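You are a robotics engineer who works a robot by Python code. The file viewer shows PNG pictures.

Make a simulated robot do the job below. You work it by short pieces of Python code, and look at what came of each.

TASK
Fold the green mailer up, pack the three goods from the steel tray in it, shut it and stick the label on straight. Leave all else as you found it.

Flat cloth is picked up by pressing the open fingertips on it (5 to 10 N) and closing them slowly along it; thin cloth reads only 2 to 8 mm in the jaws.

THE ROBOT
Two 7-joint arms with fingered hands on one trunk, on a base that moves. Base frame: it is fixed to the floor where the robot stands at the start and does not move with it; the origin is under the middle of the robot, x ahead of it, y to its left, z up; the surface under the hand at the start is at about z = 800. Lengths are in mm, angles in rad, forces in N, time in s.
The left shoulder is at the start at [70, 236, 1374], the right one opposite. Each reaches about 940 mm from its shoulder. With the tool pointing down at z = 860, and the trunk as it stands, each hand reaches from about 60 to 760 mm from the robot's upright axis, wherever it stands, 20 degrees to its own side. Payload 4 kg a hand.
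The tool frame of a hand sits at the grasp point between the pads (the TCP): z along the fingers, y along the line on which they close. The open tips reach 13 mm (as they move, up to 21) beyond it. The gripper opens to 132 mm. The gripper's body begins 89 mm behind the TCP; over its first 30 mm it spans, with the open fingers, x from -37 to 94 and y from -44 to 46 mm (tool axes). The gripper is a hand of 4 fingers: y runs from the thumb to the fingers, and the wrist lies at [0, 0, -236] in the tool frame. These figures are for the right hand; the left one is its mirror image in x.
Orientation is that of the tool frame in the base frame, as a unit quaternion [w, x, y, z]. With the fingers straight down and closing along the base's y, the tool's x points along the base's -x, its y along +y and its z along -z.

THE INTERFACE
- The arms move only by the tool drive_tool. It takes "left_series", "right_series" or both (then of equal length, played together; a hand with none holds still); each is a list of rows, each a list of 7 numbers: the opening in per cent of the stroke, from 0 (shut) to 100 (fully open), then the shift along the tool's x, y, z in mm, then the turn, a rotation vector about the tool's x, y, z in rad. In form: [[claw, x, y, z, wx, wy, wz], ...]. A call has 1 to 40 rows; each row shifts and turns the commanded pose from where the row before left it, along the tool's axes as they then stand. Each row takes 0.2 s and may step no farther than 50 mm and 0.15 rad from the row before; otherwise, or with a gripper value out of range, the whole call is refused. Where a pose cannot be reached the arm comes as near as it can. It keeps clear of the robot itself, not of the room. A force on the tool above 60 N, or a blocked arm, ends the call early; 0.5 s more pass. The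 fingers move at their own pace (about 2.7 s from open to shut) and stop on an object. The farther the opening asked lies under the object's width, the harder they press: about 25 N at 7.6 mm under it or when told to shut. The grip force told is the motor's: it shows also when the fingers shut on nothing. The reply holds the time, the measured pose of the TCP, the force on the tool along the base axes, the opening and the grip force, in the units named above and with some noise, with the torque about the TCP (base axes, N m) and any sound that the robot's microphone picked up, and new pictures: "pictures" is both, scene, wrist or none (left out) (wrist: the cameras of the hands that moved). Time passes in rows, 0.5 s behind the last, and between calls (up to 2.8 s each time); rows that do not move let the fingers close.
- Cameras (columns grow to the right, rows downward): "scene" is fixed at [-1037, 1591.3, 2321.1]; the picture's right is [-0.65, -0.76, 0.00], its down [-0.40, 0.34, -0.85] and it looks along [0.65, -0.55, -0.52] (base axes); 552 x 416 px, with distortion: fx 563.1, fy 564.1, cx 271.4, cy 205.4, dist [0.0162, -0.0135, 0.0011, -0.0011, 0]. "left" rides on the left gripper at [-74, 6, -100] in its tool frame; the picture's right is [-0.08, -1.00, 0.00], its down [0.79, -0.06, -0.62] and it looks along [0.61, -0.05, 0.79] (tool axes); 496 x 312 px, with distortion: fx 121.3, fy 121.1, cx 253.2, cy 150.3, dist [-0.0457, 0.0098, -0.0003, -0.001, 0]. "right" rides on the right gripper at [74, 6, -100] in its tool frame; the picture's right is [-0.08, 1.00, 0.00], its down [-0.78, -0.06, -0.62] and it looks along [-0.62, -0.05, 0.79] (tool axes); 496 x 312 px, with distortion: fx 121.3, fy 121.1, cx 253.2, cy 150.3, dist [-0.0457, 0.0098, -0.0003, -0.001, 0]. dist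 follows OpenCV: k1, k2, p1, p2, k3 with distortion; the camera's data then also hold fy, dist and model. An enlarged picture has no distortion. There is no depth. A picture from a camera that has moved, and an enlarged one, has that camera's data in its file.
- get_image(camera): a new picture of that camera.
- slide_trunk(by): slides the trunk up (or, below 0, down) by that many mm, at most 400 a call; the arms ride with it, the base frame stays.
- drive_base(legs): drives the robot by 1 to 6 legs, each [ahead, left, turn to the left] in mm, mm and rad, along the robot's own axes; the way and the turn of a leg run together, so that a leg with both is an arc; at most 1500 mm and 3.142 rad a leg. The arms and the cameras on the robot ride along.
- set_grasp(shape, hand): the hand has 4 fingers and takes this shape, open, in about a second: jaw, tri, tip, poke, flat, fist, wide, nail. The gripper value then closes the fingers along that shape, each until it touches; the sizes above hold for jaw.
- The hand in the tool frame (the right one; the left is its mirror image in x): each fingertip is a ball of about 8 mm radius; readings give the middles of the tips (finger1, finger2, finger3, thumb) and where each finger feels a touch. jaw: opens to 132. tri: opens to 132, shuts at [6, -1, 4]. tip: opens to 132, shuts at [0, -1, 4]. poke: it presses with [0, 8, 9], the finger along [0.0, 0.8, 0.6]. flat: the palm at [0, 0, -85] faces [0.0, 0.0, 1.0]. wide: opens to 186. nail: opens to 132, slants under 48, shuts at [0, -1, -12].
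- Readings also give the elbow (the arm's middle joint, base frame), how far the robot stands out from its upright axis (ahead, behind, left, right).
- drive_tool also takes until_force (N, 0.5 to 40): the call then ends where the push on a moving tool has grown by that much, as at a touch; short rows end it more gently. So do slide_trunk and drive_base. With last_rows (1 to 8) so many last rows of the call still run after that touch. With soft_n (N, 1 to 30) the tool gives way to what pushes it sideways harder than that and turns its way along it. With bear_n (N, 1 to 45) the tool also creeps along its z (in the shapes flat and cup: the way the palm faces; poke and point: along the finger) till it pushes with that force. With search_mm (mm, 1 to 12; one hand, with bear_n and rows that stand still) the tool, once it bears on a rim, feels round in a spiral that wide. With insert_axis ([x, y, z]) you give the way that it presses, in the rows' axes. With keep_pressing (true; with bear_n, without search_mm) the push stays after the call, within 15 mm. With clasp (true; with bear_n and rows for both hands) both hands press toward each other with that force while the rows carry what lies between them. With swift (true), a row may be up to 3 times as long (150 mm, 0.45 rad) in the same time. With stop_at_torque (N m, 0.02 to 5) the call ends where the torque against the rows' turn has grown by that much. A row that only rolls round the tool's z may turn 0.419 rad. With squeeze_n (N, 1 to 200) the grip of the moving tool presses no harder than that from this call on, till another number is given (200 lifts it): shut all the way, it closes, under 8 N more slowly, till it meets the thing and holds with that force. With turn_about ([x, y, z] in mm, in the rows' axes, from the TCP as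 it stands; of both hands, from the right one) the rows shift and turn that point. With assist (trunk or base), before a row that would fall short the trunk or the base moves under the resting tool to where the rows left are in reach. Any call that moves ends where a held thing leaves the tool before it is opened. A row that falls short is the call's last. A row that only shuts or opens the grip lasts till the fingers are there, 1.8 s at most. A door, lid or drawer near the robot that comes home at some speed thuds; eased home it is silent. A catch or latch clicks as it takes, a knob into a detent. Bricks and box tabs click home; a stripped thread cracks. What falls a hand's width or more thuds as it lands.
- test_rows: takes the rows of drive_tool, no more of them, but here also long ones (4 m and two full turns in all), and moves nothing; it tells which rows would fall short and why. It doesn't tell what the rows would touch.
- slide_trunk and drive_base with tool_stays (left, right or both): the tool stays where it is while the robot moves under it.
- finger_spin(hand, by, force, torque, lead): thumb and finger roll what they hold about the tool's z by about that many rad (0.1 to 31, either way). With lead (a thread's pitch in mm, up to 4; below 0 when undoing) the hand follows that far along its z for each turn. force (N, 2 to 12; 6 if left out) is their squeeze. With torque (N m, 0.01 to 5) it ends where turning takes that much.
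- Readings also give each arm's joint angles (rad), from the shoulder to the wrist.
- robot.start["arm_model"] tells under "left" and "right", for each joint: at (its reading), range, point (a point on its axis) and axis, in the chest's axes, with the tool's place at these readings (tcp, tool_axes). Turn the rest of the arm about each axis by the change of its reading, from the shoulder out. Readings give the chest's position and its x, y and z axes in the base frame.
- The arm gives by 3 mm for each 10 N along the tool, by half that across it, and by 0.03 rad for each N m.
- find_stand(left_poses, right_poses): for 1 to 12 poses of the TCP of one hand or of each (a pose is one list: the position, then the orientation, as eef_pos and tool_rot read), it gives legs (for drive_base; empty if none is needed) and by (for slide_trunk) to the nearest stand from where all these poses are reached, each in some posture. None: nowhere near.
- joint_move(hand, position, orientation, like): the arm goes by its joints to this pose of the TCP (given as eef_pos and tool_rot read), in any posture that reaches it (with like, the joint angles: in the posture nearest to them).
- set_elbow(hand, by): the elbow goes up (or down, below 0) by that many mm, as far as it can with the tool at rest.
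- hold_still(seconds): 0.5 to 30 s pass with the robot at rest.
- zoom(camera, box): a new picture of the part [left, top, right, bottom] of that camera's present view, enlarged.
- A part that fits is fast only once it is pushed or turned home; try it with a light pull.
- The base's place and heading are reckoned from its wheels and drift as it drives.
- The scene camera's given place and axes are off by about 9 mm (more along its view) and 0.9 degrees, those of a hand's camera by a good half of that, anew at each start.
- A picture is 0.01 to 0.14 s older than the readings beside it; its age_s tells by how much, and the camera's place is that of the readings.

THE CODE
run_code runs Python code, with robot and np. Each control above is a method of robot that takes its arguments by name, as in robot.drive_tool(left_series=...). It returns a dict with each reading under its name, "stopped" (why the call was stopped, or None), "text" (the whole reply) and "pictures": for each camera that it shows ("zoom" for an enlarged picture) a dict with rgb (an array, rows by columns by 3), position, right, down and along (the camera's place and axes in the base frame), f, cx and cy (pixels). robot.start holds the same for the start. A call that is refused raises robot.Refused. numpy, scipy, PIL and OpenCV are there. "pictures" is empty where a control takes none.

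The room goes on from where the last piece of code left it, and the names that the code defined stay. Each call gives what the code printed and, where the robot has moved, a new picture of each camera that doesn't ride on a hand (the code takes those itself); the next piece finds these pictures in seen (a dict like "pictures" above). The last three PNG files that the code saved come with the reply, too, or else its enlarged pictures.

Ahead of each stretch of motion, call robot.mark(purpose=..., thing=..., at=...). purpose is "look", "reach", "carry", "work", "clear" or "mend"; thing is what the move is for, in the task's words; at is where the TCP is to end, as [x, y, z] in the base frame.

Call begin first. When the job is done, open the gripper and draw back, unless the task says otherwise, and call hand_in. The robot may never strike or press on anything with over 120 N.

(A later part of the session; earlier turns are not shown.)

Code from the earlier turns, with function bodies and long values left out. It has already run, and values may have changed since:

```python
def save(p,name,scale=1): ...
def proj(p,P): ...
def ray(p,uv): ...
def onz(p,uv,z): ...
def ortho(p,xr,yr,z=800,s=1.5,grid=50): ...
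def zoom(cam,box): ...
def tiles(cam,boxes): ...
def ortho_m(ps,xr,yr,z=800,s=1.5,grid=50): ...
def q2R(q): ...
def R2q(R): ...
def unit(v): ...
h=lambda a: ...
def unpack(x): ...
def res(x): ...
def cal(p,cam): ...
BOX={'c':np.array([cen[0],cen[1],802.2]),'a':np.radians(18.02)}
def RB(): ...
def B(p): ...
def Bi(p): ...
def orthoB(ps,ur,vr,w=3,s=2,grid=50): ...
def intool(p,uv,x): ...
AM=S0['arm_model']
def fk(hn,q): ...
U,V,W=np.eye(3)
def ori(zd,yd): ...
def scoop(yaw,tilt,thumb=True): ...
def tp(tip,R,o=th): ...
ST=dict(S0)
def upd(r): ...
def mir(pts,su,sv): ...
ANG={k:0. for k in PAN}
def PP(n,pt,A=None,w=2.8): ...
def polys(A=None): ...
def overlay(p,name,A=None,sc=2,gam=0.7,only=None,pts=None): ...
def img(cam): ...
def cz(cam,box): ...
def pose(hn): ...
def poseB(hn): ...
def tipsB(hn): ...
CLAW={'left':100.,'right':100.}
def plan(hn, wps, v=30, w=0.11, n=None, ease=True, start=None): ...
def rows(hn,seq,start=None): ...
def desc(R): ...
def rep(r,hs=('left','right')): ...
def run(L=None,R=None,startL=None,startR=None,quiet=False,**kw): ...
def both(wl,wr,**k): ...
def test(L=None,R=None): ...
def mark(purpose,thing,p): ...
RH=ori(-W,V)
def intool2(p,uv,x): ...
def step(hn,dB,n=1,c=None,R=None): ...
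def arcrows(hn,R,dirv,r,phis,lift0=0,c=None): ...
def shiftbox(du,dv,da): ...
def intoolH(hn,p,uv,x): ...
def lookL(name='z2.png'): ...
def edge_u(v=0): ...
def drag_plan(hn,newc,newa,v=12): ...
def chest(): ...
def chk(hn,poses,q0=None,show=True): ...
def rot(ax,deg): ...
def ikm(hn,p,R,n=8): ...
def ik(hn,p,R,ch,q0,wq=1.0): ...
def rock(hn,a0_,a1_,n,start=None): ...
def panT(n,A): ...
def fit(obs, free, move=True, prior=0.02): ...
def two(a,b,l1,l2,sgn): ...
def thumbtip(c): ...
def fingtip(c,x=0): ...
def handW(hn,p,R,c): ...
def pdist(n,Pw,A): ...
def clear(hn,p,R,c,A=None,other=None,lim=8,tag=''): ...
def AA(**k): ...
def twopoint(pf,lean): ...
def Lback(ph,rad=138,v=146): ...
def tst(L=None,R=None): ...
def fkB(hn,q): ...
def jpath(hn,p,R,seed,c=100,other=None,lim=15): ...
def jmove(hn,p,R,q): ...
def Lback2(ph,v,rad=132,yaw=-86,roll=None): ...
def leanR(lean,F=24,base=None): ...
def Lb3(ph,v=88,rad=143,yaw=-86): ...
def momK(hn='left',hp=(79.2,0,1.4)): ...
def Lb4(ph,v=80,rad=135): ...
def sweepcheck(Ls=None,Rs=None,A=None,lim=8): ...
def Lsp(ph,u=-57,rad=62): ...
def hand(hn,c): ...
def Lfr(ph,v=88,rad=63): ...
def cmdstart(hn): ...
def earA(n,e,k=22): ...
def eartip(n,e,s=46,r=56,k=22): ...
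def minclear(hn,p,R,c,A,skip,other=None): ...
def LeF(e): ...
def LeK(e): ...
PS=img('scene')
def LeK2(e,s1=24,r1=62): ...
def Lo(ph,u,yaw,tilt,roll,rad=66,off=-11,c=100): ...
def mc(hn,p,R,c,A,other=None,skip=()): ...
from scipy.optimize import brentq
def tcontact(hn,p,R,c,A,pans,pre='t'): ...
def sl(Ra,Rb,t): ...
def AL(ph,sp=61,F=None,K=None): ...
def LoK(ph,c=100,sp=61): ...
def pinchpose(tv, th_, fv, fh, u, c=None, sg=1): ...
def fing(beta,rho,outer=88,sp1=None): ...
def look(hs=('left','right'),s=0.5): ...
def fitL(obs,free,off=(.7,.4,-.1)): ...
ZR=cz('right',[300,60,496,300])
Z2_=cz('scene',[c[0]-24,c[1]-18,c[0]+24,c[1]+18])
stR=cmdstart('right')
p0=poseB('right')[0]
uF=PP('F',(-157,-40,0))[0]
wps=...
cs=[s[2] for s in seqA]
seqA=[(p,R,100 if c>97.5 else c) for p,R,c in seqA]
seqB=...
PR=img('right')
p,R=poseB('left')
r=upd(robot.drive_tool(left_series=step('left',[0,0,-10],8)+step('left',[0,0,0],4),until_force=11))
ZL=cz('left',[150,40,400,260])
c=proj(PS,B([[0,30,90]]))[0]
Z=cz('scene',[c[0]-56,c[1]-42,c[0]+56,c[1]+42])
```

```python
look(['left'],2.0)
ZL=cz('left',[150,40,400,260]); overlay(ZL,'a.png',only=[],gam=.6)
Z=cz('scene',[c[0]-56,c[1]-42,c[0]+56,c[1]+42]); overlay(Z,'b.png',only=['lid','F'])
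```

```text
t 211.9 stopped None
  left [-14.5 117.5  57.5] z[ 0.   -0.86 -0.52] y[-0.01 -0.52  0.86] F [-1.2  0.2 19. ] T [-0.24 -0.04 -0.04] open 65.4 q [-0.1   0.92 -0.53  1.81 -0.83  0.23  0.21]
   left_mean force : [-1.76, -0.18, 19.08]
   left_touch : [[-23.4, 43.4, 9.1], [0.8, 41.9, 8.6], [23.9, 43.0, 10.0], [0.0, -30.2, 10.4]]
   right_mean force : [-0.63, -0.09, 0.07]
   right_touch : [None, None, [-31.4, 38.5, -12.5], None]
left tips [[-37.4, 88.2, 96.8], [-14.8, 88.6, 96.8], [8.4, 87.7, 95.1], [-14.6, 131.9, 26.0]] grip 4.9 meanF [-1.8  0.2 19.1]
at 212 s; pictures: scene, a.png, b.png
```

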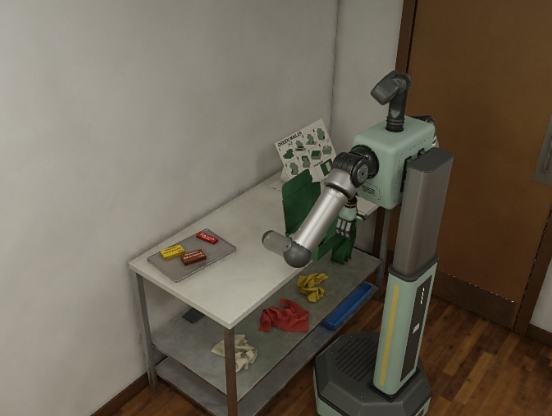

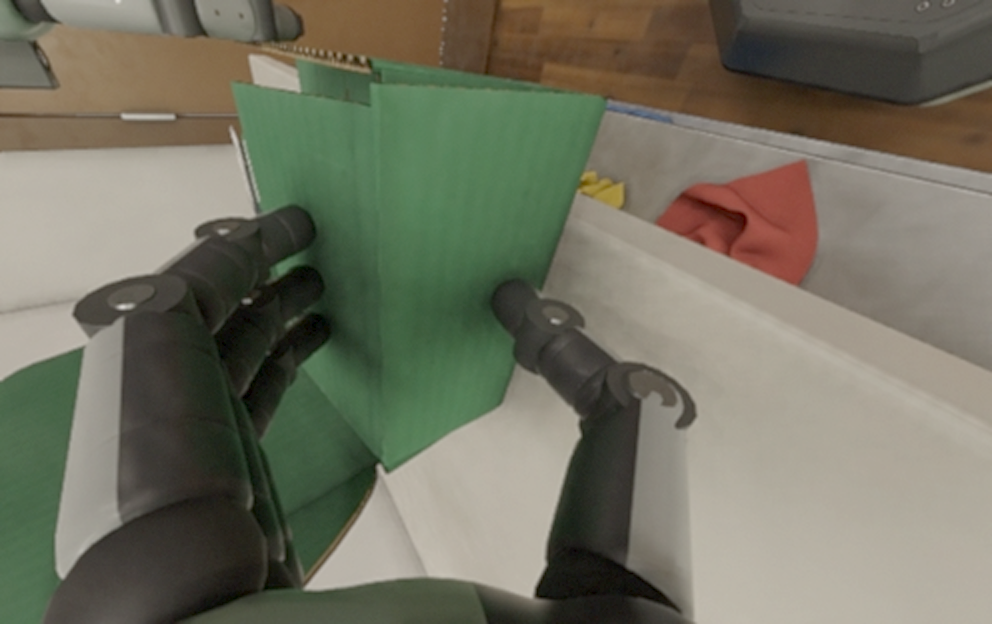

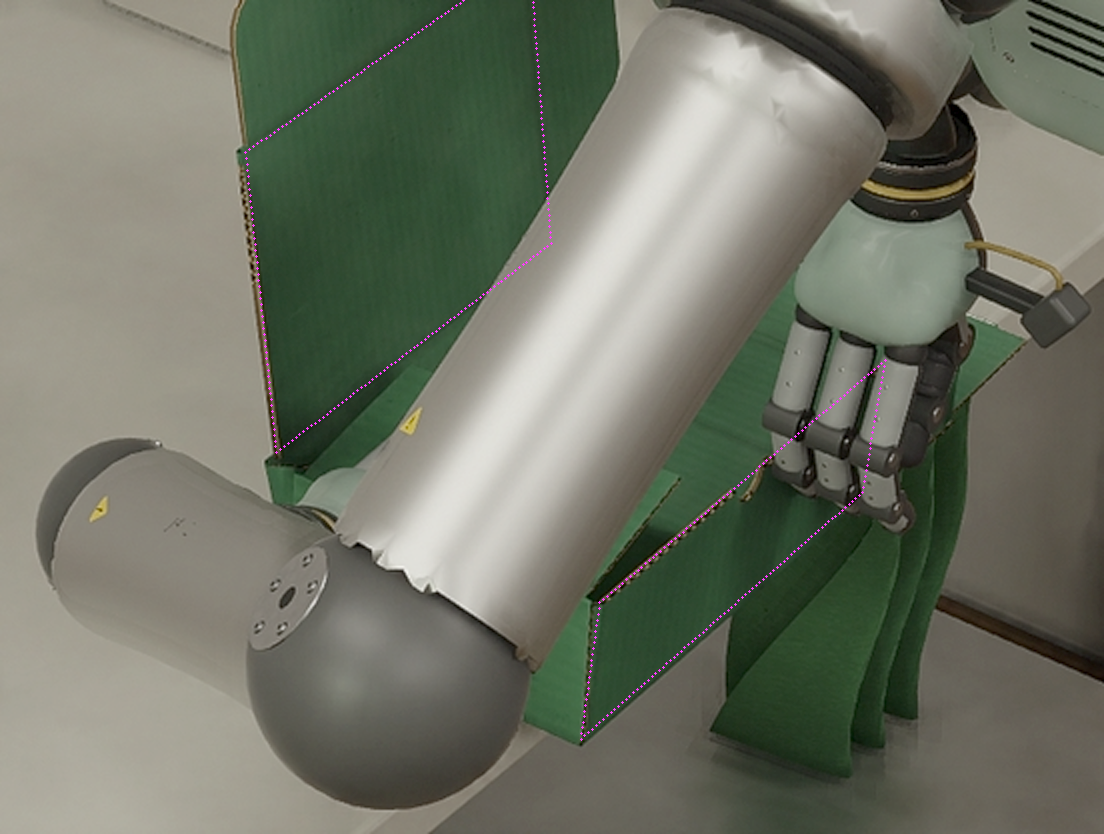

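```python
ANG.update(K=74,oL=90.5,sL=62,iL=16,F=79)
mark('work','mailer: left inner wall',poseB('left')[0]+[0,2,3])
r=upd(robot.drive_tool(left_series=step('left',[0,1.2,6],3))); rep(r,['left']); print(tipsB('left').round(1))
othL=(*poseB('left'),CLAW['left'])
uB=PP('dR',(285,-160,0))[0]; print(PP('dR',[(280,-181,0),(287,-160,0),(305,-112.5,0)]).round())
wps=[(np.array([-135,-63,68]),RH,22),(np.array([-132,-85,115]),RH,22),(np.array([-20,-175,215]),RH,22),(np.array([95,-186,240]),RH,22),(np.array([uB+44,-183,225]),RH,22),(np.array([uB+42,-181,192]),RH,22)]
seqA=plan('right',wps,v=32); print(len(seqA)); print(tst(R=seqA)); sweepcheck(None,seqA,lim=8)
for K_,l_ in ((80,8),(85,9),(89,10)):
    A=AA(K=K_,lid=l_); ub=max(PP('dR',(287,-160,0),A)[0],PP('dR',(262,-160,0),A)[0]); print(K_,ub,PP('dR',(287,-160,0),A).round())
    clear('right',np.array([ub+32.5,-181,195]),RH,22,A,othL,lim=8); clear('left',*othL,A,lim=8)
```

```text
t 212.9 stopped None
  left [-14.9 119.1  59.6] z[ 0.   -0.85 -0.52] y[-0.   -0.52  0.85] F [-1.6 -1.1 10.7] T [-0.2  -0.05 -0.05] open 64.7 q [-0.1   0.93 -0.53  1.82 -0.83  0.22  0.22]
   left_touch : [[-23.4, 42.0, 10.0], [0.1, 42.1, 9.8], [23.1, 43.5, 10.2], [0.4, -31.0, 9.8]]
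   right_touch : [None, None, [-31.0, 39.2, -12.0], None]
   left joints allow a turn about the tool's z of : [3.316, -2.967]
[[-37.4  91.5  96.5]
 [-14.9  89.7  96.7]
 [  8.3  90.1  95.6]
 [-14.9 134.5  27.9]]
[[ 120. -181.  198.]
 [ 121. -160.  205.]
 [ 124. -112.  222.]]
18
right hand would fall short: row 5, 6, 7, 8, 9, 10, 11, 12, 13, 14 (row 5: joint 6 at its end (1 is at the shoulder); short by 23.0 mm and 0.0 rad; another posture of the arm reaches the last pose; with assist the robot looks for a place from which the rows are in reach)
0 right [-130.  -63.   66.] F/f1:2.2 F/f0:2.8 F/ftip:6.2
1 right [-135.  -65.   76.] F/f0:7.5
17 right [ 163. -181.  192.] dR/f1:6.9
80 98.71528429212128 [  99. -160.  208.]
 right [ 131. -181.  195.] dR/f1:-1.7 dR/f0:0.4 dR/ftip:1.6
 left [-15. 119.  60.] eFL/ttip:4.6 oL/ttip:2.3 iL/ftip:-8.3 iL/f0:-0.8
85 80.13133282124429 [  78. -160.  209.]
 right [ 113. -181.  195.] dR/f1:0.5 dR/ftip:1.4 dR/f0:1.6
 left [-15. 119.  60.] eFL/ttip:4.6 oL/ttip:2.3 iL/ftip:-8.3 iL/f0:-0.8
89 65.60188550416837 [  62. -160.  208.]
 right [  98. -181.  195.] dR/ftip:2.0 dR/f0:2.8 dR/f1:2.9
 left [-15. 119.  60.] eFL/ttip:4.6 oL/ttip:2.3 iL/ftip:-8.3 iL/f0:-0.8
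at 213 s; pictures: scene
```

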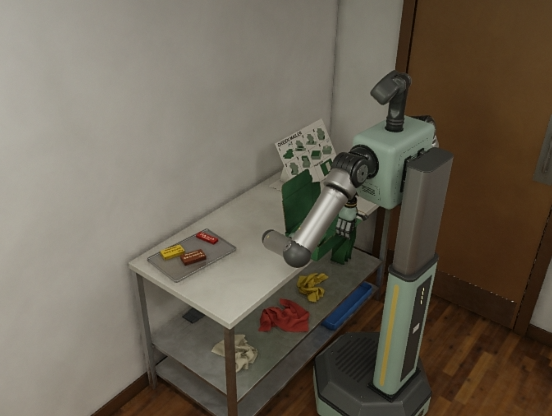

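```python
RT=scoop(90,48); print(desc(RT))
def fpos(tipB,R=RT,c=22): return np.array(tipB,float)-R@fingtip(c,0)
uB=PP('dR',(255,-160,0))[0]; print(uB)
wps=[(np.array([-135,-63,68]),RH,22),(np.array([-132,-95,112]),sl(RH,RT,.25),22),(fpos([-20,-195,160]),sl(RH,RT,.8),22),(fpos([95,-210,172]),RT,22),(fpos([uB+45,-200,172]),RT,22),(fpos([uB+43,-160,172]),RT,22)]
seqA=plan('right',wps,v=32); print(len(seqA)); print(tst(R=seqA)); sweepcheck(None,seqA,lim=8)
for K_,l_ in ((80,8),(85,9),(89,10)):
    A=AA(K=K_,lid=l_); ub=PP('dR',(255,-160,0),A)[0]; print(K_,ub)
    clear('right',fpos([ub+32.5,-160,175]),RT,22,A,othL,lim=8)
```

```text
z[ 0.    0.74 -0.67] y[0.   0.67 0.74]
116.29952732719984
18
right hand would fall short: row 6, 7, 8, 9, 10, 11, 12, 13, 14, 15 (row 6: the arm would meet the robot's body; short by 19.0 mm and 0.052 rad; another posture of the arm reaches the last pose; with assist the robot looks for a place from which the rows are in reach)
0 right [-130.  -63.   66.] F/f1:2.2 F/f0:2.7 F/ftip:6.2
1 right [-135.  -66.   75.] F/f0:7.6
16 right [ 160. -190.  159.] dR/f1:6.3
17 right [ 159. -179.  159.] dR/f1:5.3
80 97.59850039764125
 right [ 130. -179.  162.] dR/f1:-2.3 dR/f0:-0.2 dR/ftip:1.0
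85 80.61962813745316
 right [ 113. -179.  162.] dR/f1:0.1 dR/ftip:0.9 dR/f0:1.1
89 66.69692675944998
 right [  99. -179.  162.] dR/ftip:0.7 dR/f0:1.6 dR/f1:2.1
at 213 s; pictures: scene
```

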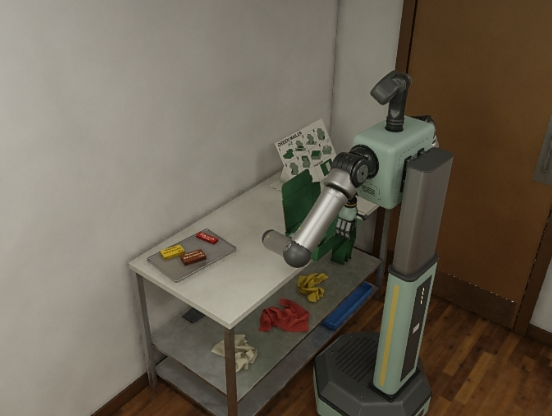

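```python
print(Bi(ST['right_elbow']).round(), Bi(ST['chest position']).round(), Bi(ST['left_elbow']).round()); print(AM['right']['range'])
chk('right',[s[:2] for s in seqA[::3]]+[seqA[-1][:2]])
def tryR(wps,v=32,w=.1,start=None):
    s=plan('right',wps,v=v,w=w,start=start); print(len(s),tst(R=s)); return s
for yaw,tilt in ((90,30),(60,40),(45,35),(60,25)):
    RT=scoop(yaw,tilt); print(yaw,tilt)
    wps=[(np.array([-135,-63,68]),RH,22),(np.array([-128,-80,105]),RH,22),(np.array([-60,-170,125]),sl(RH,RT,.15),22),(np.array([30,-225,135]),sl(RH,RT,.5),22),(fpos([110,-212,160],RT),RT,22),(fpos([uB+45,-200,168],RT),RT,22),(fpos([uB+43,-160,172],RT),RT,22)]
    s=tryR(wps)
```

```text
[-412. -260.  238.] [-361.   25.  572.] [-237.  516.  351.]
[[-1.15192, 2.96706], [-0.40143, 2.56563], [-2.56563, 2.56563], [0.03491, 2.51327], [-1.46608, 1.46608], [-2.00713, 2.00713], [-3.00197, 3.00197]]
   [-130.  -63.   66.] 0.0 [-0.3   0.28 -0.74  2.24 -0.01 -1.83 -0.89] elbow [-407. -285.  241.] wrist [-130.  -63.  302.]
   [-130. -102.  116.] 0.0 [-0.46  0.2  -0.51  2.43  0.55 -1.88 -1.65] elbow [-454. -259.  253.] wrist [-130. -158.  345.]
   [ -79. -175.  137.] 39.3 [-0.4  -0.38  0.14  2.35  0.32 -1.99 -2.23] elbow [-404.  -83.  262.] wrist [ -79. -285.  346.]
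   [  -3. -218.  149.] 95.8 [-0.11 -0.38  0.29  2.09  0.5  -1.99 -2.43] elbow [-312.  -97.  245.] wrist [  -3. -370.  330.]
   [  86. -229.  158.] 101.9 [ 0.37 -0.38  0.66  1.6   0.28 -1.99 -2.38] elbow [-167. -121.  275.] wrist [  86. -402.  319.]
   [ 161. -212.  159.] 62.9 [ 0.61 -0.37  0.85  1.35  0.   -1.99 -2.13] elbow [-102. -136.  313.] wrist [ 161. -387.  317.]
   [ 159. -179.  159.] 58.2 [ 0.57 -0.38  0.71  1.36  0.19 -1.99 -2.23] elbow [-112. -128.  308.] wrist [ 159. -354.  317.]
90 30
18 right hand would fall short: row 8, 9, 10, 11, 12, 13, 14, 15 (row 8: joint 6 at its end (1 is at the shoulder); short by 26.0 mm and 0.035 rad; another posture of the arm reaches the last pose; with assist the robot looks for a place from which the rows are in reach)
60 40
20 right hand would fall short: row 9, 10, 11, 12, 13, 14, 15 (row 9: the arm would meet the robot's body; short by 4.0 mm and 0.017 rad; another posture of the arm reaches the last pose; with assist the robot looks for a place from which the rows are in reach)
45 35
21 every row is in reach
60 25
19 right hand would fall short: row 10, 11, 12, 13, 14 (row 10: joint 6 at its end (1 is at the shoulder); short by 30.0 mm and 0.07 rad; another posture of the arm reaches the last pose; with assist the robot looks for a place from which the rows are in reach)
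at 213 s; pictures: scene
```

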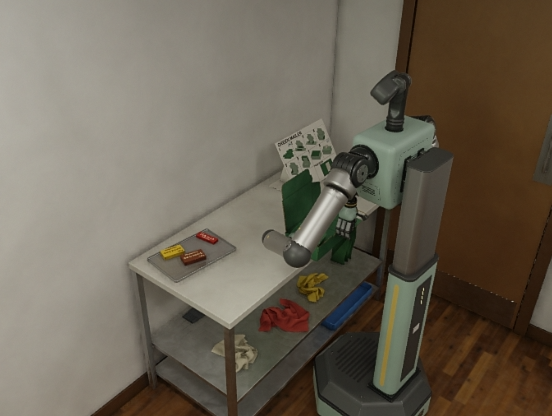

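```python
RT=scoop(85,48)
pPre=fpos([uB+45,-225,172],RT)
for seed in ([0.4,1.2,-0.9,1.5,-0.5,-0.3,0],[0.6,0.9,-0.6,1.5,-0.8,-0.5,-.5],[0.3,1.5,-1.2,1.6,0,-0.3,0]):
    q,e,el=ik('right',B(pPre),RB()@RT,chest(),np.array(seed,float)); print(q,round(e,1),Bi(el).round())
s0=plan('right',[(np.array([-135,-63,68]),RH,22),(np.array([-128,-85,112]),RH,22)],v=22); print(len(s0),tst(R=s0))
q0=chk('right',[s[:2] for s in s0],show=False); print(q0)
q1,e,el=ik('right',B(pPre),RB()@RT,chest(),np.array([0.4,1.2,-0.9,1.5,-0.5,-0.3,0]))
for t in np.linspace(0,1,11):
    a,b,pts=fkB('right',q0+(q1-q0)*t); clear('right',a,b,22,other=othL,lim=25,tag='el%s %s'%(pts[3].round(),desc(b)))
```

```text
[ 1.09  0.93 -1.39  1.34 -1.    0.56  0.4 ] 0.0 [-138. -496.  470.]
[ 1.05  0.91 -1.31  1.33 -1.05  0.53  0.37] 0.0 [-140. -494.  462.]
[ 1.14  0.93 -1.48  1.36 -0.94  0.59  0.44] 0.0 [-137. -498.  478.]
5 every row is in reach
[-0.25  0.35 -0.77  2.37  0.18 -1.96 -1.01]
el[-389. -308.  243.] z[-0.  0. -1.] y[ 0.  1. -0.] right [-128.  -85.  112.] F/ftip:22.5
el[-347. -330.  243.] z[ 0.25  0.01 -0.97] y[-0.04  1.   -0.  ] right [-49. -73.  97.] F/ftip:14.3 F/f0:15.7 F/f1:22.2
el[-307. -352.  251.] z[ 0.43  0.08 -0.9 ] y[-0.12  0.99  0.03] right [ 17. -55.  89.] 
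el[-269. -374.  265.] z[ 0.54  0.18 -0.82] y[-0.21  0.97  0.08] right [ 68. -39.  83.] K/ftip:14.0 K/ttip:14.4 K/t0:19.0 K/f0:21.7 lid/ftip:8.8 lid/f0:14.2 lid/ttip:15.0 lid/t0:18.9 lid/f1:23.8
el[-235. -394.  284.] z[ 0.57  0.31 -0.77] y[-0.32  0.94  0.14] right [104. -30.  76.] K/ftip:-8.5 K/t0:-3.9 K/t1:-2.3 K/f0:-1.9 K/ttip:3.4 K/f1:12.8 K/t2:17.6 lid/t1:-12.0 lid/f0:-9.1 lid/f1:-7.2 lid/ftip:-6.7 lid/t0:-6.0 lid/t2:-0.8 lid/ttip:3.9 lid/f2:16.0 dR/t2:12.2 dR/t1:19.5
el[-205. -414.  309.] z[ 0.53  0.42 -0.74] y[-0.4   0.89  0.22] right [128. -35.  67.] K/f0:-7.8 K/ftip:-0.3 K/f1:-0.2 K/t2:12.2 K/t1:13.4 K/t0:22.4 lid/f1:-10.5 lid/t2:-7.5 lid/f2:-6.7 lid/palm:-3.1 lid/f0:-1.9 lid/box:1.5 lid/t1:9.5 lid/ftip:12.4 lid/t0:22.4 eKR/t2:22.3 dR/palm:1.6 dR/t2:2.0 dR/t1:19.4
el[-180. -433.  337.] z[ 0.44  0.51 -0.74] y[-0.44  0.84  0.32] right [143. -56.  61.] K/f1:-10.2 K/f0:-1.3 K/ftip:13.1 K/f2:13.8 K/t2:24.4 lid/box:-10.8 lid/f2:-10.4 lid/palm:-8.9 lid/f1:-8.3 lid/f0:3.8 lid/t2:9.3 lid/wr:18.5 lid/ftip:21.4 dR/palm:-19.7 dR/box:-10.8 dR/t2:4.3 dR/wr:10.3
el[-160. -451.  369.] z[ 0.33  0.58 -0.75] y[-0.41  0.8   0.43] right [152. -92.  63.] K/f1:-0.7 K/f0:5.7 K/f2:17.9 K/ftip:18.6 lid/f1:-10.2 lid/f2:-8.6 lid/palm:2.2 lid/f0:5.7 lid/ftip:21.3 dR/palm:-22.0 dR/wr:-14.7 dR/f2:-8.9 dR/box:6.8 dR/f1:17.0 dR/t2:21.3
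el[-147. -467.  402.] z[ 0.22  0.63 -0.75] y[-0.32  0.77  0.55] right [ 157. -139.   78.] K/f0:17.5 K/ftip:19.1 K/f1:20.8 lid/f1:8.3 lid/f0:12.8 lid/f2:14.6 lid/ftip:20.0 eKR/f0:19.0 eKR/ftip:20.0 eKR/f1:23.1 dR/f2:-11.4 dR/palm:-8.2 dR/f1:-4.9 dR/f0:9.5 dR/ftip:18.5
el[-140. -482.  436.] z[ 0.13  0.68 -0.72] y[-0.16  0.73  0.66] right [ 159. -192.  109.] dR/f2:2.4 dR/f1:2.6 dR/f0:10.6 dR/ftip:17.1
el[-138. -496.  470.] z[ 0.06  0.74 -0.67] y[0.06 0.67 0.74] right [ 160. -244.  159.]
at 213 s; pictures: scene
```

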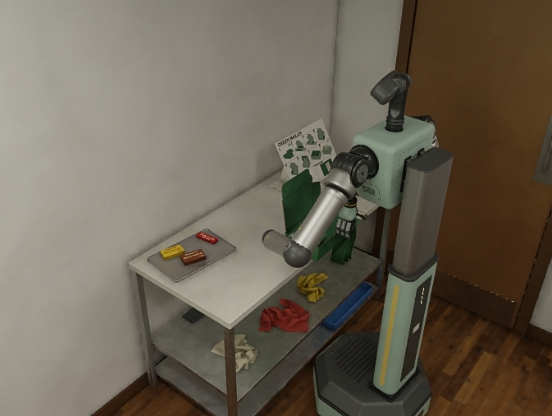

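```python
def via(pitch,roll): return rot(U,roll)@rot(V,-pitch)@RH
print(desc(via(30,0)),desc(via(30,30)))
for (pm,rm),(pe,re_) in (((35,5),(20,45)),((35,10),(0,48)),((40,15),(25,35)),((30,0),(25,25))):
    Rm=via(pm,rm); RT=via(pe,re_); print(pm,rm,pe,re_)
    wps=[(np.array([-135,-63,68]),RH,22),(np.array([-122,-85,108]),sl(RH,Rm,.3),22),(np.array([-30,-185,130]),Rm,22),(np.array([50,-235,140]),sl(Rm,RT,.4),22),(fpos([120,-222,160],RT),sl(Rm,RT,.9),22),(fpos([uB+45,-205,168],RT),RT,22),(fpos([uB+43,-165,172],RT),RT,22)]
    s=tryR(wps)
```

```text
z[ 0.5   0.   -0.87] y[0. 1. 0.] z[ 0.5   0.43 -0.75] y[0.   0.87 0.5 ]
35 5 20 45
20 every row is in reach
35 10 0 48
22 every row is in reach
40 15 25 35
20 every row is in reach
30 0 25 25
18 every row is in reach
at 213 s; pictures: scene
```

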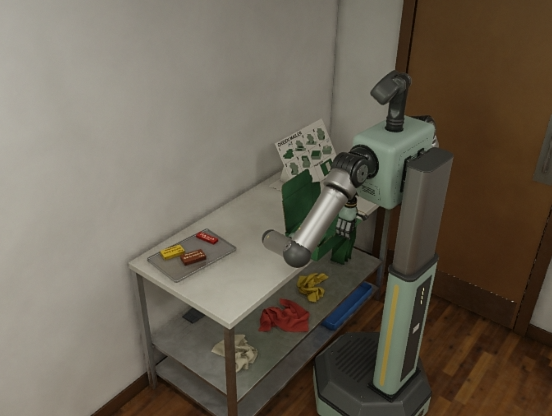

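```python
Rm=via(35,10); RT=via(5,48)
wps=[(np.array([-135,-63,68]),RH,22),(np.array([-122,-85,108]),sl(RH,Rm,.3),22),(np.array([-30,-185,130]),Rm,22),(np.array([50,-235,140]),sl(Rm,RT,.4),22),(fpos([120,-222,160],RT),sl(Rm,RT,.9),22),(fpos([uB+48,-205,168],RT),RT,22),(fpos([uB+46,-160,172],RT),RT,22)]
seqA=tryR(wps); sweepcheck(None,seqA,lim=8)
def upull(K_,l_,hh):
    A=AA(K=K_,lid=l_)
    return brentq(lambda u: tcontact('right',fpos([u,-160,hh],RT),RT,22,A,['dR'],'f')[0],PP('dR',(255,-160,0),A)[0]+26,250)
for K_,l_ in ((74,7),(80,8),(85,9),(89,10)): print(K_,upull(K_,l_,174))
seqB=plan('right',[(fpos([upull(88,10,176),-160,176],RT),RT,22)],v=8,start=seqA[-1][:2]); print(len(seqB),tst(R=seqA+seqB))
clear('right',*seqB[-1],AA(K=88,lid=10),othL,lim=12)
```

```text
21 every row is in reach
0 right [-130.  -63.   66.] F/f1:2.3 F/f0:2.8 F/ftip:6.2
1 right [-134.  -65.   74.] F/f0:6.9 F/ftip:7.9
19 right [ 163. -189.  158.] dR/f1:7.6
20 right [ 162. -179.  159.] dR/f1:6.6
74 157.32449437310436
80 134.21371424393143
85 115.05479762893555
89 99.32344495481289
10 every row is in reach
 right [ 102. -179.  163.] dR/f1:-0.0 dR/ftip:1.0 dR/f0:1.1
at 213 s; pictures: scene
```

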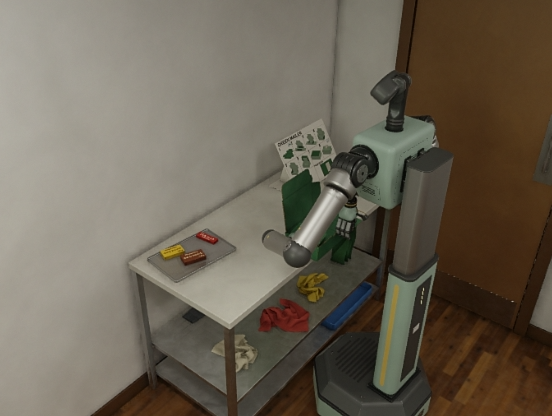

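```python
wps[-2]=(fpos([uB+58,-205,168],RT),RT,22); wps[-1]=(fpos([uB+54,-160,172],RT),RT,22); wps[-3]=(fpos([125,-224,160],RT),sl(Rm,RT,.9),22)
seqA=plan('right',wps,v=32); seqB=plan('right',[(fpos([upull(88,10,176),-160,176],RT),RT,22)],v=9,start=seqA[-1][:2]); print(tst(R=seqA+seqB))
mark('reach','mailer: lid and back wall',seqA[-1][0]); r=run(R=seqA,quiet=True); print(r['stopped'])
if not r['stopped']:
    mark('work','mailer: back wall',seqB[-1][0]); r=run(R=seqB+[seqB[-1]]*2)
print(tipsB('left').round(1))
ZL=cz('left',[150,40,400,260]); overlay(ZL,'a.png',only=[],gam=.6)
PR=img('right'); ZR=cz('right',[130,30,370,190]); overlay(ZR,'c.png',only=[],gam=.5)
c=proj(PS,B([[0,30,90]]))[0]; Z=cz('scene',[c[0]-56,c[1]-42,c[0]+56,c[1]+42]); overlay(Z,'b.png',AA(K=88,lid=10),only=['lid','F'])
```

```text
every row is in reach
None
t 221.3 stopped None
  left [-14.3 119.   56.7] z[ 0.   -0.85 -0.53] y[ 0.   -0.53  0.85] F [0.4 0.3 3.7] T [ 0.02 -0.03  0.03] open 58.2 q [-0.1   0.93 -0.53  1.82 -0.83  0.21  0.22]
  right [ 102.4 -178.9  162.3] z[ 0.09  0.74 -0.67] y[-0.    0.67  0.74] F [-0.  -0.1 -0.3] T [-0.01 -0.04 -0.01] open 29.9 q [ 0.58  0.9  -0.73  1.69 -1.19  0.19  0.4 ]
   left_mean force : [-0.53, 0.29, 3.72]
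   left_touch : [[-23.0, 32.8, 9.0], [0.7, 31.8, 8.5], [23.0, 32.9, 8.6], [0.2, -31.3, 9.8]]
   right_mean force : [0.01, -0.04, 0.09]
   right joints allow a turn about the tool's z of : [2.618, -3.491]
[[-36.9  94.6  87.1]
 [-13.8  94.2  87.4]
 [  8.7  94.   87.3]
 [-14.6 135.8  24.5]]
at 221 s; pictures: scene, a.png, c.png, b.png
```

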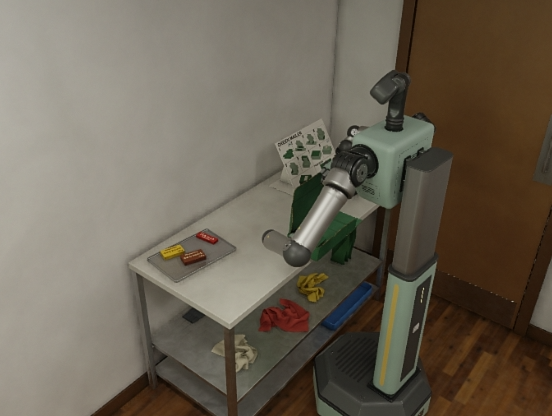

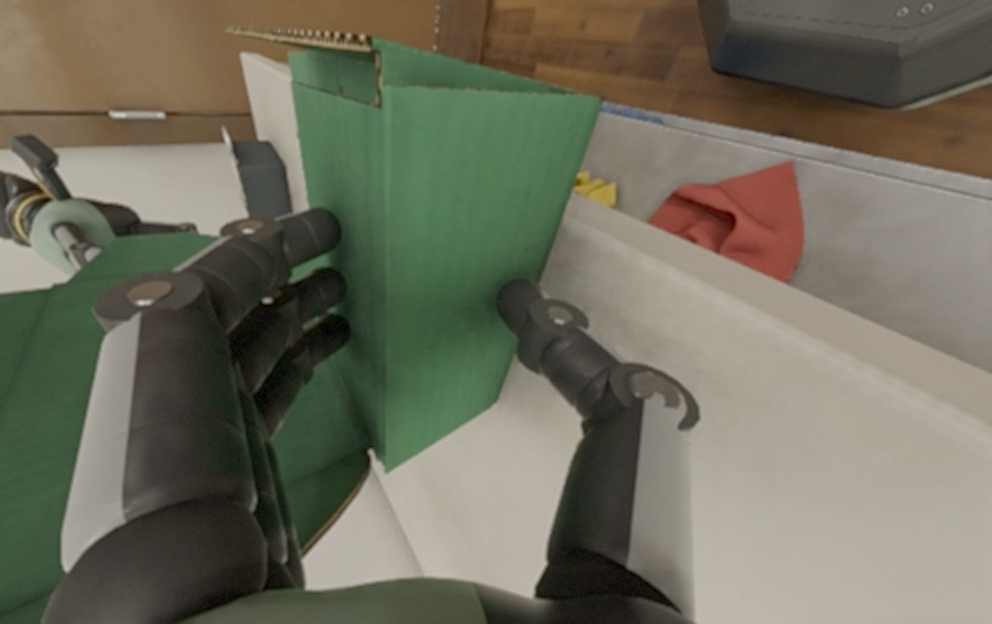

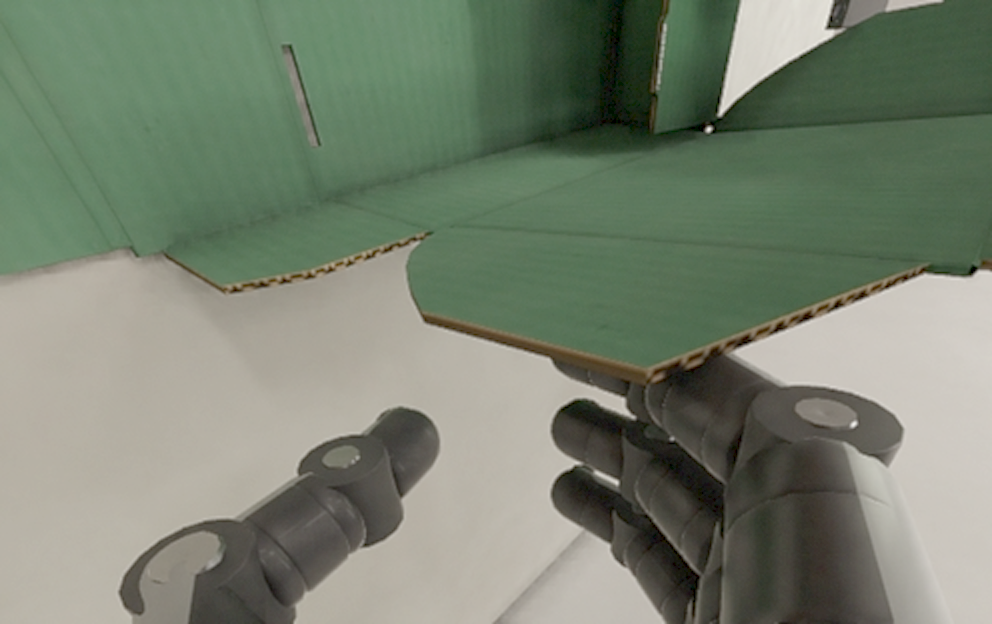

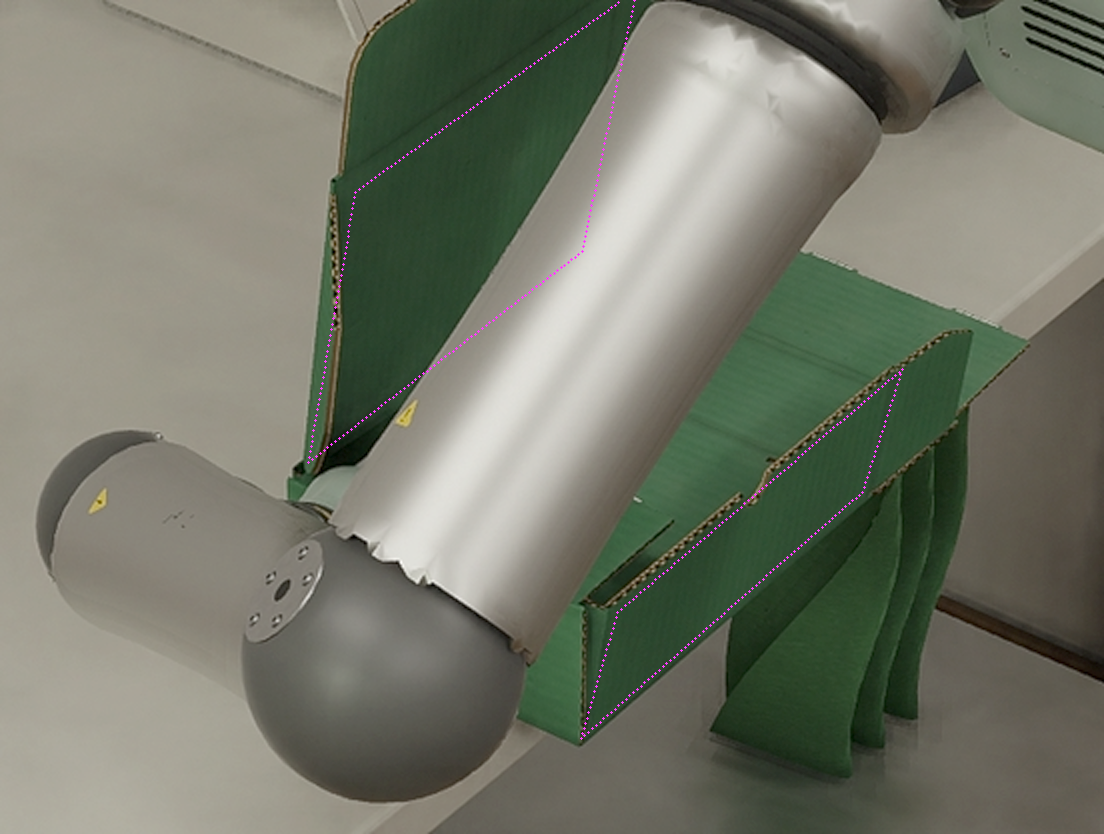

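```python
ANG.update(K=86,lid=8,F=82,eKL=90,eFL=90,oL=89,sL=80,iL=18)
c_,a_=BOX['c'].copy(),BOX['a']
fit([(ZL,(382,85),'oL',(-80.7,202.5,0)),(ZL,(294,84),'iL',(-73.4,284,0)),(ZL,(381,108),'sL',(-76.5,202.5,0)),(ZL,(602,98),'oL',(-80.7,123.5,0)),(ZL,(387,472),'oL',(80.7,202.5,0)),(ZL,(499,400),'oL',(80.7,123.5,0)),(ZL,(373,36),'F',(-157,121,0))],['oL','iL','F'],move=True)
overlay(ZL,'a.png',only=['oL','iL','sL','F'],gam=.6); print(tipsB('left').round(1))
overlay(Z,'b.png',only=['oL','iL','F','oR','iR','eFR','lid']); overlay(ZR,'c.png',gam=.5)
```

```text
{'oL': np.float64(86.4), 'iL': np.float64(16.4), 'F': np.float64(84.3)} move [1.26 0.6  0.28] res [ 1.2 -0.1 -0.   0.2 -0.3 -0.  -0.3 -0.6  0.5 -0.7 -0.6  1.   0.6  0. ]
[[-37.7  94.2  87.1]
 [-14.6  93.7  87.4]
 [  7.9  93.3  87.3]
 [-15.2 135.3  24.5]]
at 221 s; pictures: a.png, b.png, c.png
```

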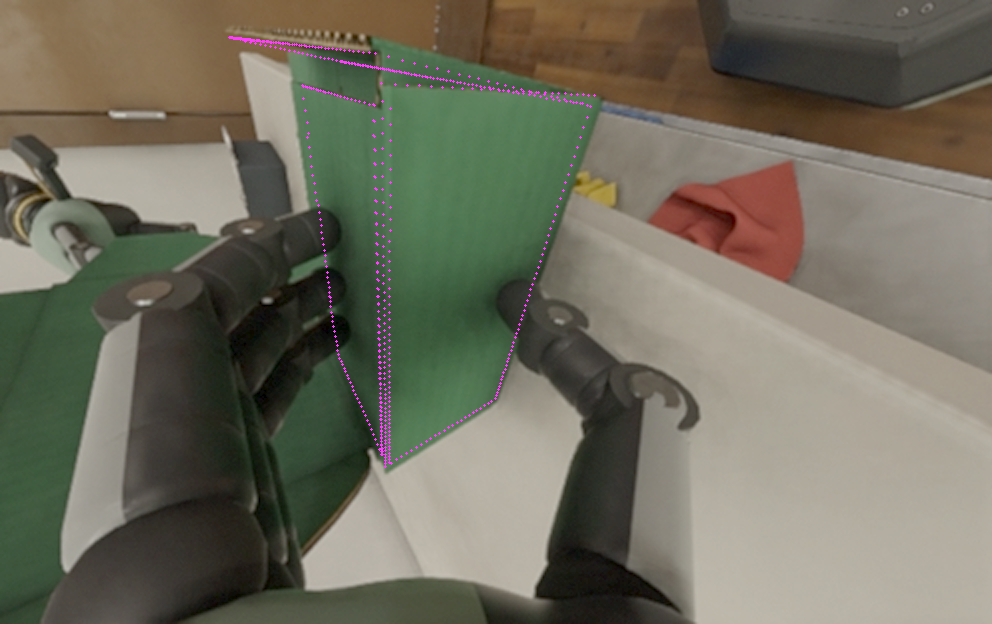

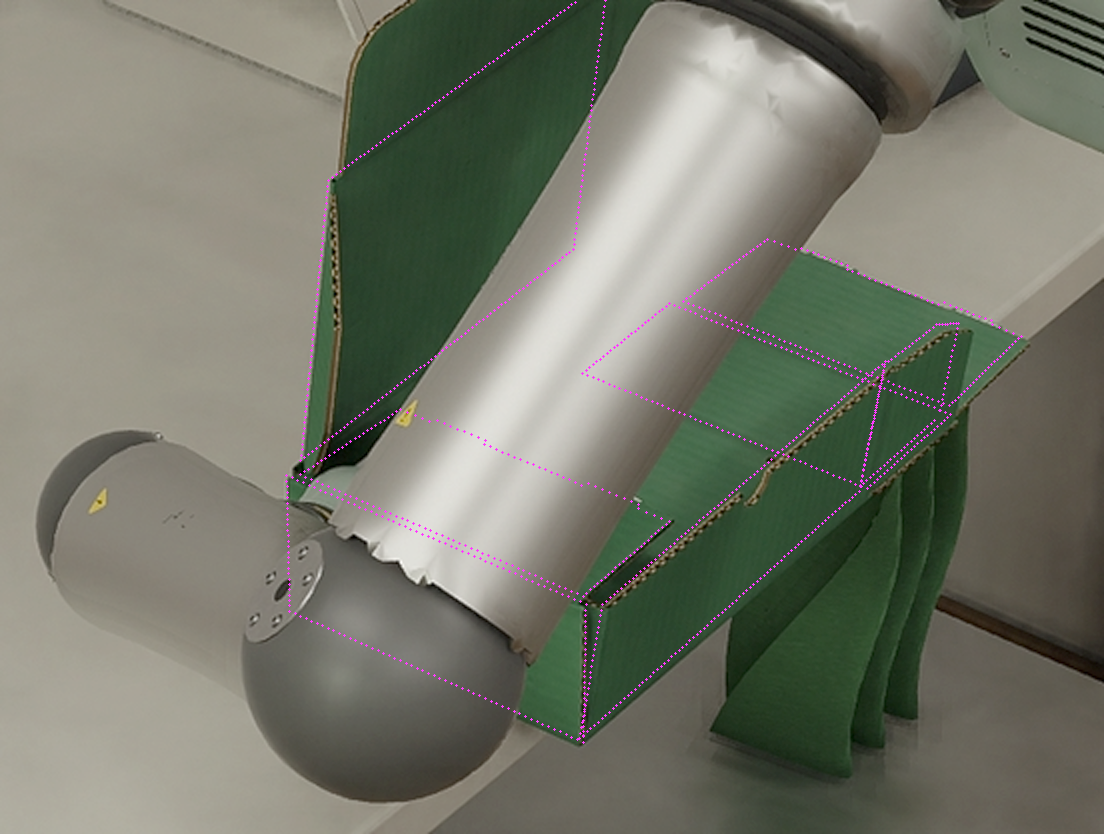

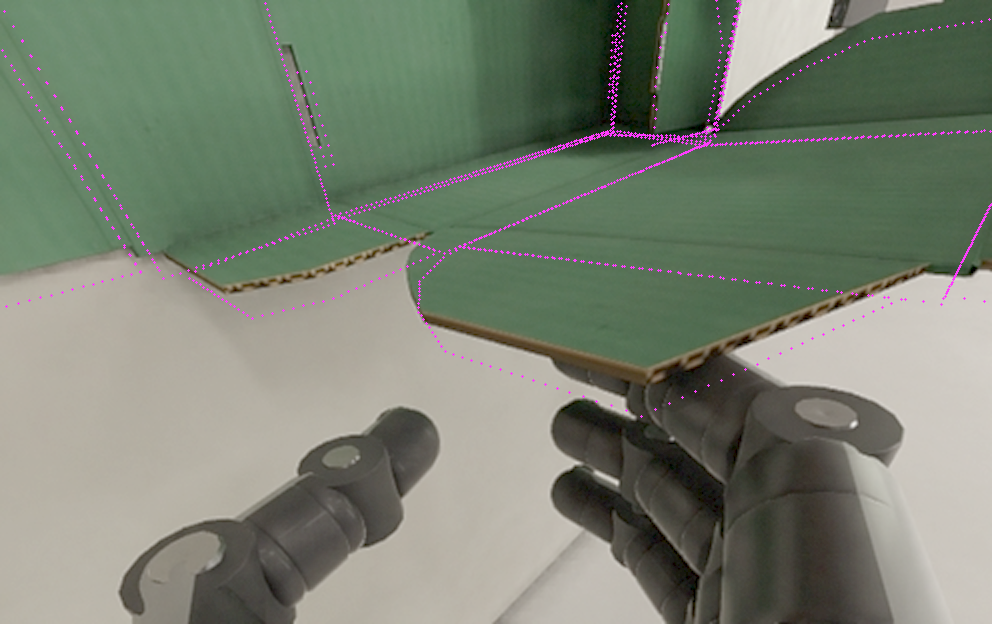

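```python
def rollkey(al,rho=27):
    H2=np.array([np.interp(al,[7,40,90],[122.3,119,117.7]),np.interp(al,[7,60],[81.3,80.6])]); a=np.radians(al)
    f=H2+rho*np.array([-np.cos(a),-np.sin(a)])+9.4*np.array([-np.sin(a),np.cos(a)])
    return np.interp(al,[7,25,45,90],[135.3,135.3,134.2,133.2]),np.interp(al,[7,20,32,45,60,90],[24.5,35,44,49,52,52.5]),f[0],f[1]
def quant(cs,c0,minstep=2.4):
    out=[]; last=c0
    for i,c in enumerate(cs):
        if abs(c-last)>=minstep and (abs(cs[-1]-c)>=minstep or abs(cs[-1]-c)<1e-6): last=c
        out.append(last)
    return out
st=cmdstart('left'); u0=-15
als=np.interp(np.linspace(0,1,25)[1:],[0,.45,1],[7,36,82])
seq=[pinchpose(*rollkey(a),u0) for a in als]
cs=[s[2] for s in seq]; lead=quant(cs[2:]+[cs[-1]]*2,CLAW['left']); print(np.round(lead,1))
seq=[(p,R,c) for (p,R,_),c in zip(seq,lead)]
print(tst(seq))
for i in (5,12,18,23):
    a=als[i]; clear('left',*pinchpose(*rollkey(a),u0),AA(oL=89.5,sL=85,iL=a+5.5),(*poseB('right'),22),lim=8,tag=round(a))
```

```text
[37.7 37.7 34.  34.  30.6 30.6 27.2 27.2 24.7 24.7 21.7 21.7 19.1 19.1 16.6 16.6 16.6 13.2 13.2 13.2 13.2  8.5  8.5  8.5]
every row is in reach
23 left [-15. 116.  62.] eFL/ttip:3.4 oL/ttip:0.6 oL/t0:7.5 iL/ftip:-1.4 iL/f0:4.8
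44 left [-15. 115.  63.] eFL/ttip:2.4 oL/ttip:-0.5 oL/t0:5.4 iL/ftip:-1.1 iL/f0:5.1 dL/box:-5.4
65 left [-15. 116.  61.] eFL/ttip:1.9 eFL/t0:6.9 oL/ttip:-1.1 oL/t0:3.9 iL/ftip:-0.8 iL/f0:4.8 dL/box:4.6
82 left [-15. 119.  58.] eFL/ttip:1.5 eFL/t0:6.0 eFL/ftip:6.3 eKL/ftip:6.3 oL/ttip:-1.5 oL/t0:3.0 iL/ftip:-0.2 iL/f0:4.4
at 221 s; pictures: scene
```

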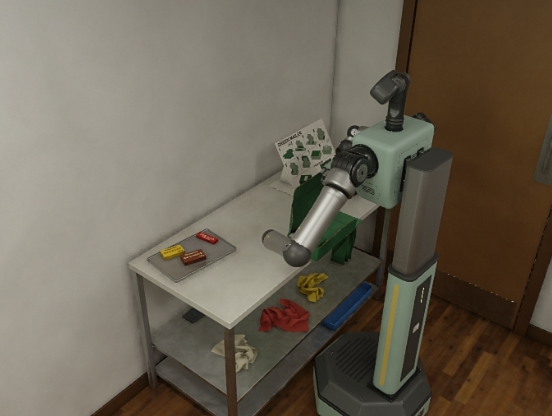

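```python
mark('work','mailer: left inner wall',seq[-1][0])
r=run(L=seq+[seq[-1]]*2,startL=st,squeeze_n=20); print(tipsB('left').round(1),ST['left_grip_force'])
ZL=cz('left',[130,20,380,260]); overlay(ZL,'a.png',only=[],gam=.6)
ZR=cz('right',[230,0,330,63]); overlay(ZR,'c.png',only=[],gam=.5)
c=proj(PS,B([[0,30,90]]))[0]; Z=cz('scene',[c[0]-56,c[1]-42,c[0]+56,c[1]+42]); overlay(Z,'b.png',only=['lid','F'])
```

```text
t 224.0 stopped stopped in row 12 (left hand): the held thing left the tool; the commanded pose is now the measured one
  left [-14.4 115.6  64.6] z[-0.   -0.59 -0.8 ] y[-0.   -0.8   0.59] F [ 0.8 -0.7  2.1] T [-0.01 -0.01 -0.02] open 43.3 q [ 0.05  0.93 -0.6   2.05 -1.   -0.29  0.51]
  right [ 100.2 -180.   162.4] z[ 0.09  0.74 -0.67] y[0.   0.67 0.74] F [ 0.4 -0.5  0.5] T [0.02 0.01 0.04] open 29.9 q [ 0.58  0.9  -0.73  1.69 -1.19  0.19  0.4 ]
   left_touch : [[-23.3, 25.6, 8.7], [0.2, 24.9, 9.3], [23.3, 25.8, 8.0], [-0.3, -18.8, 6.3]]
   left joints allow a turn about the tool's z of : [3.491, -2.618]
   stopped in row 12 (left hand) : the held thing left the tool; the commanded pose is now the measured one
[[-37.   88.5  77.5]
 [-14.3  88.   78.1]
 [  7.5  88.6  78.6]
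 [-14.8 136.3  47. ]] 5.2
at 224 s; pictures: scene, a.png, c.png, b.png
```

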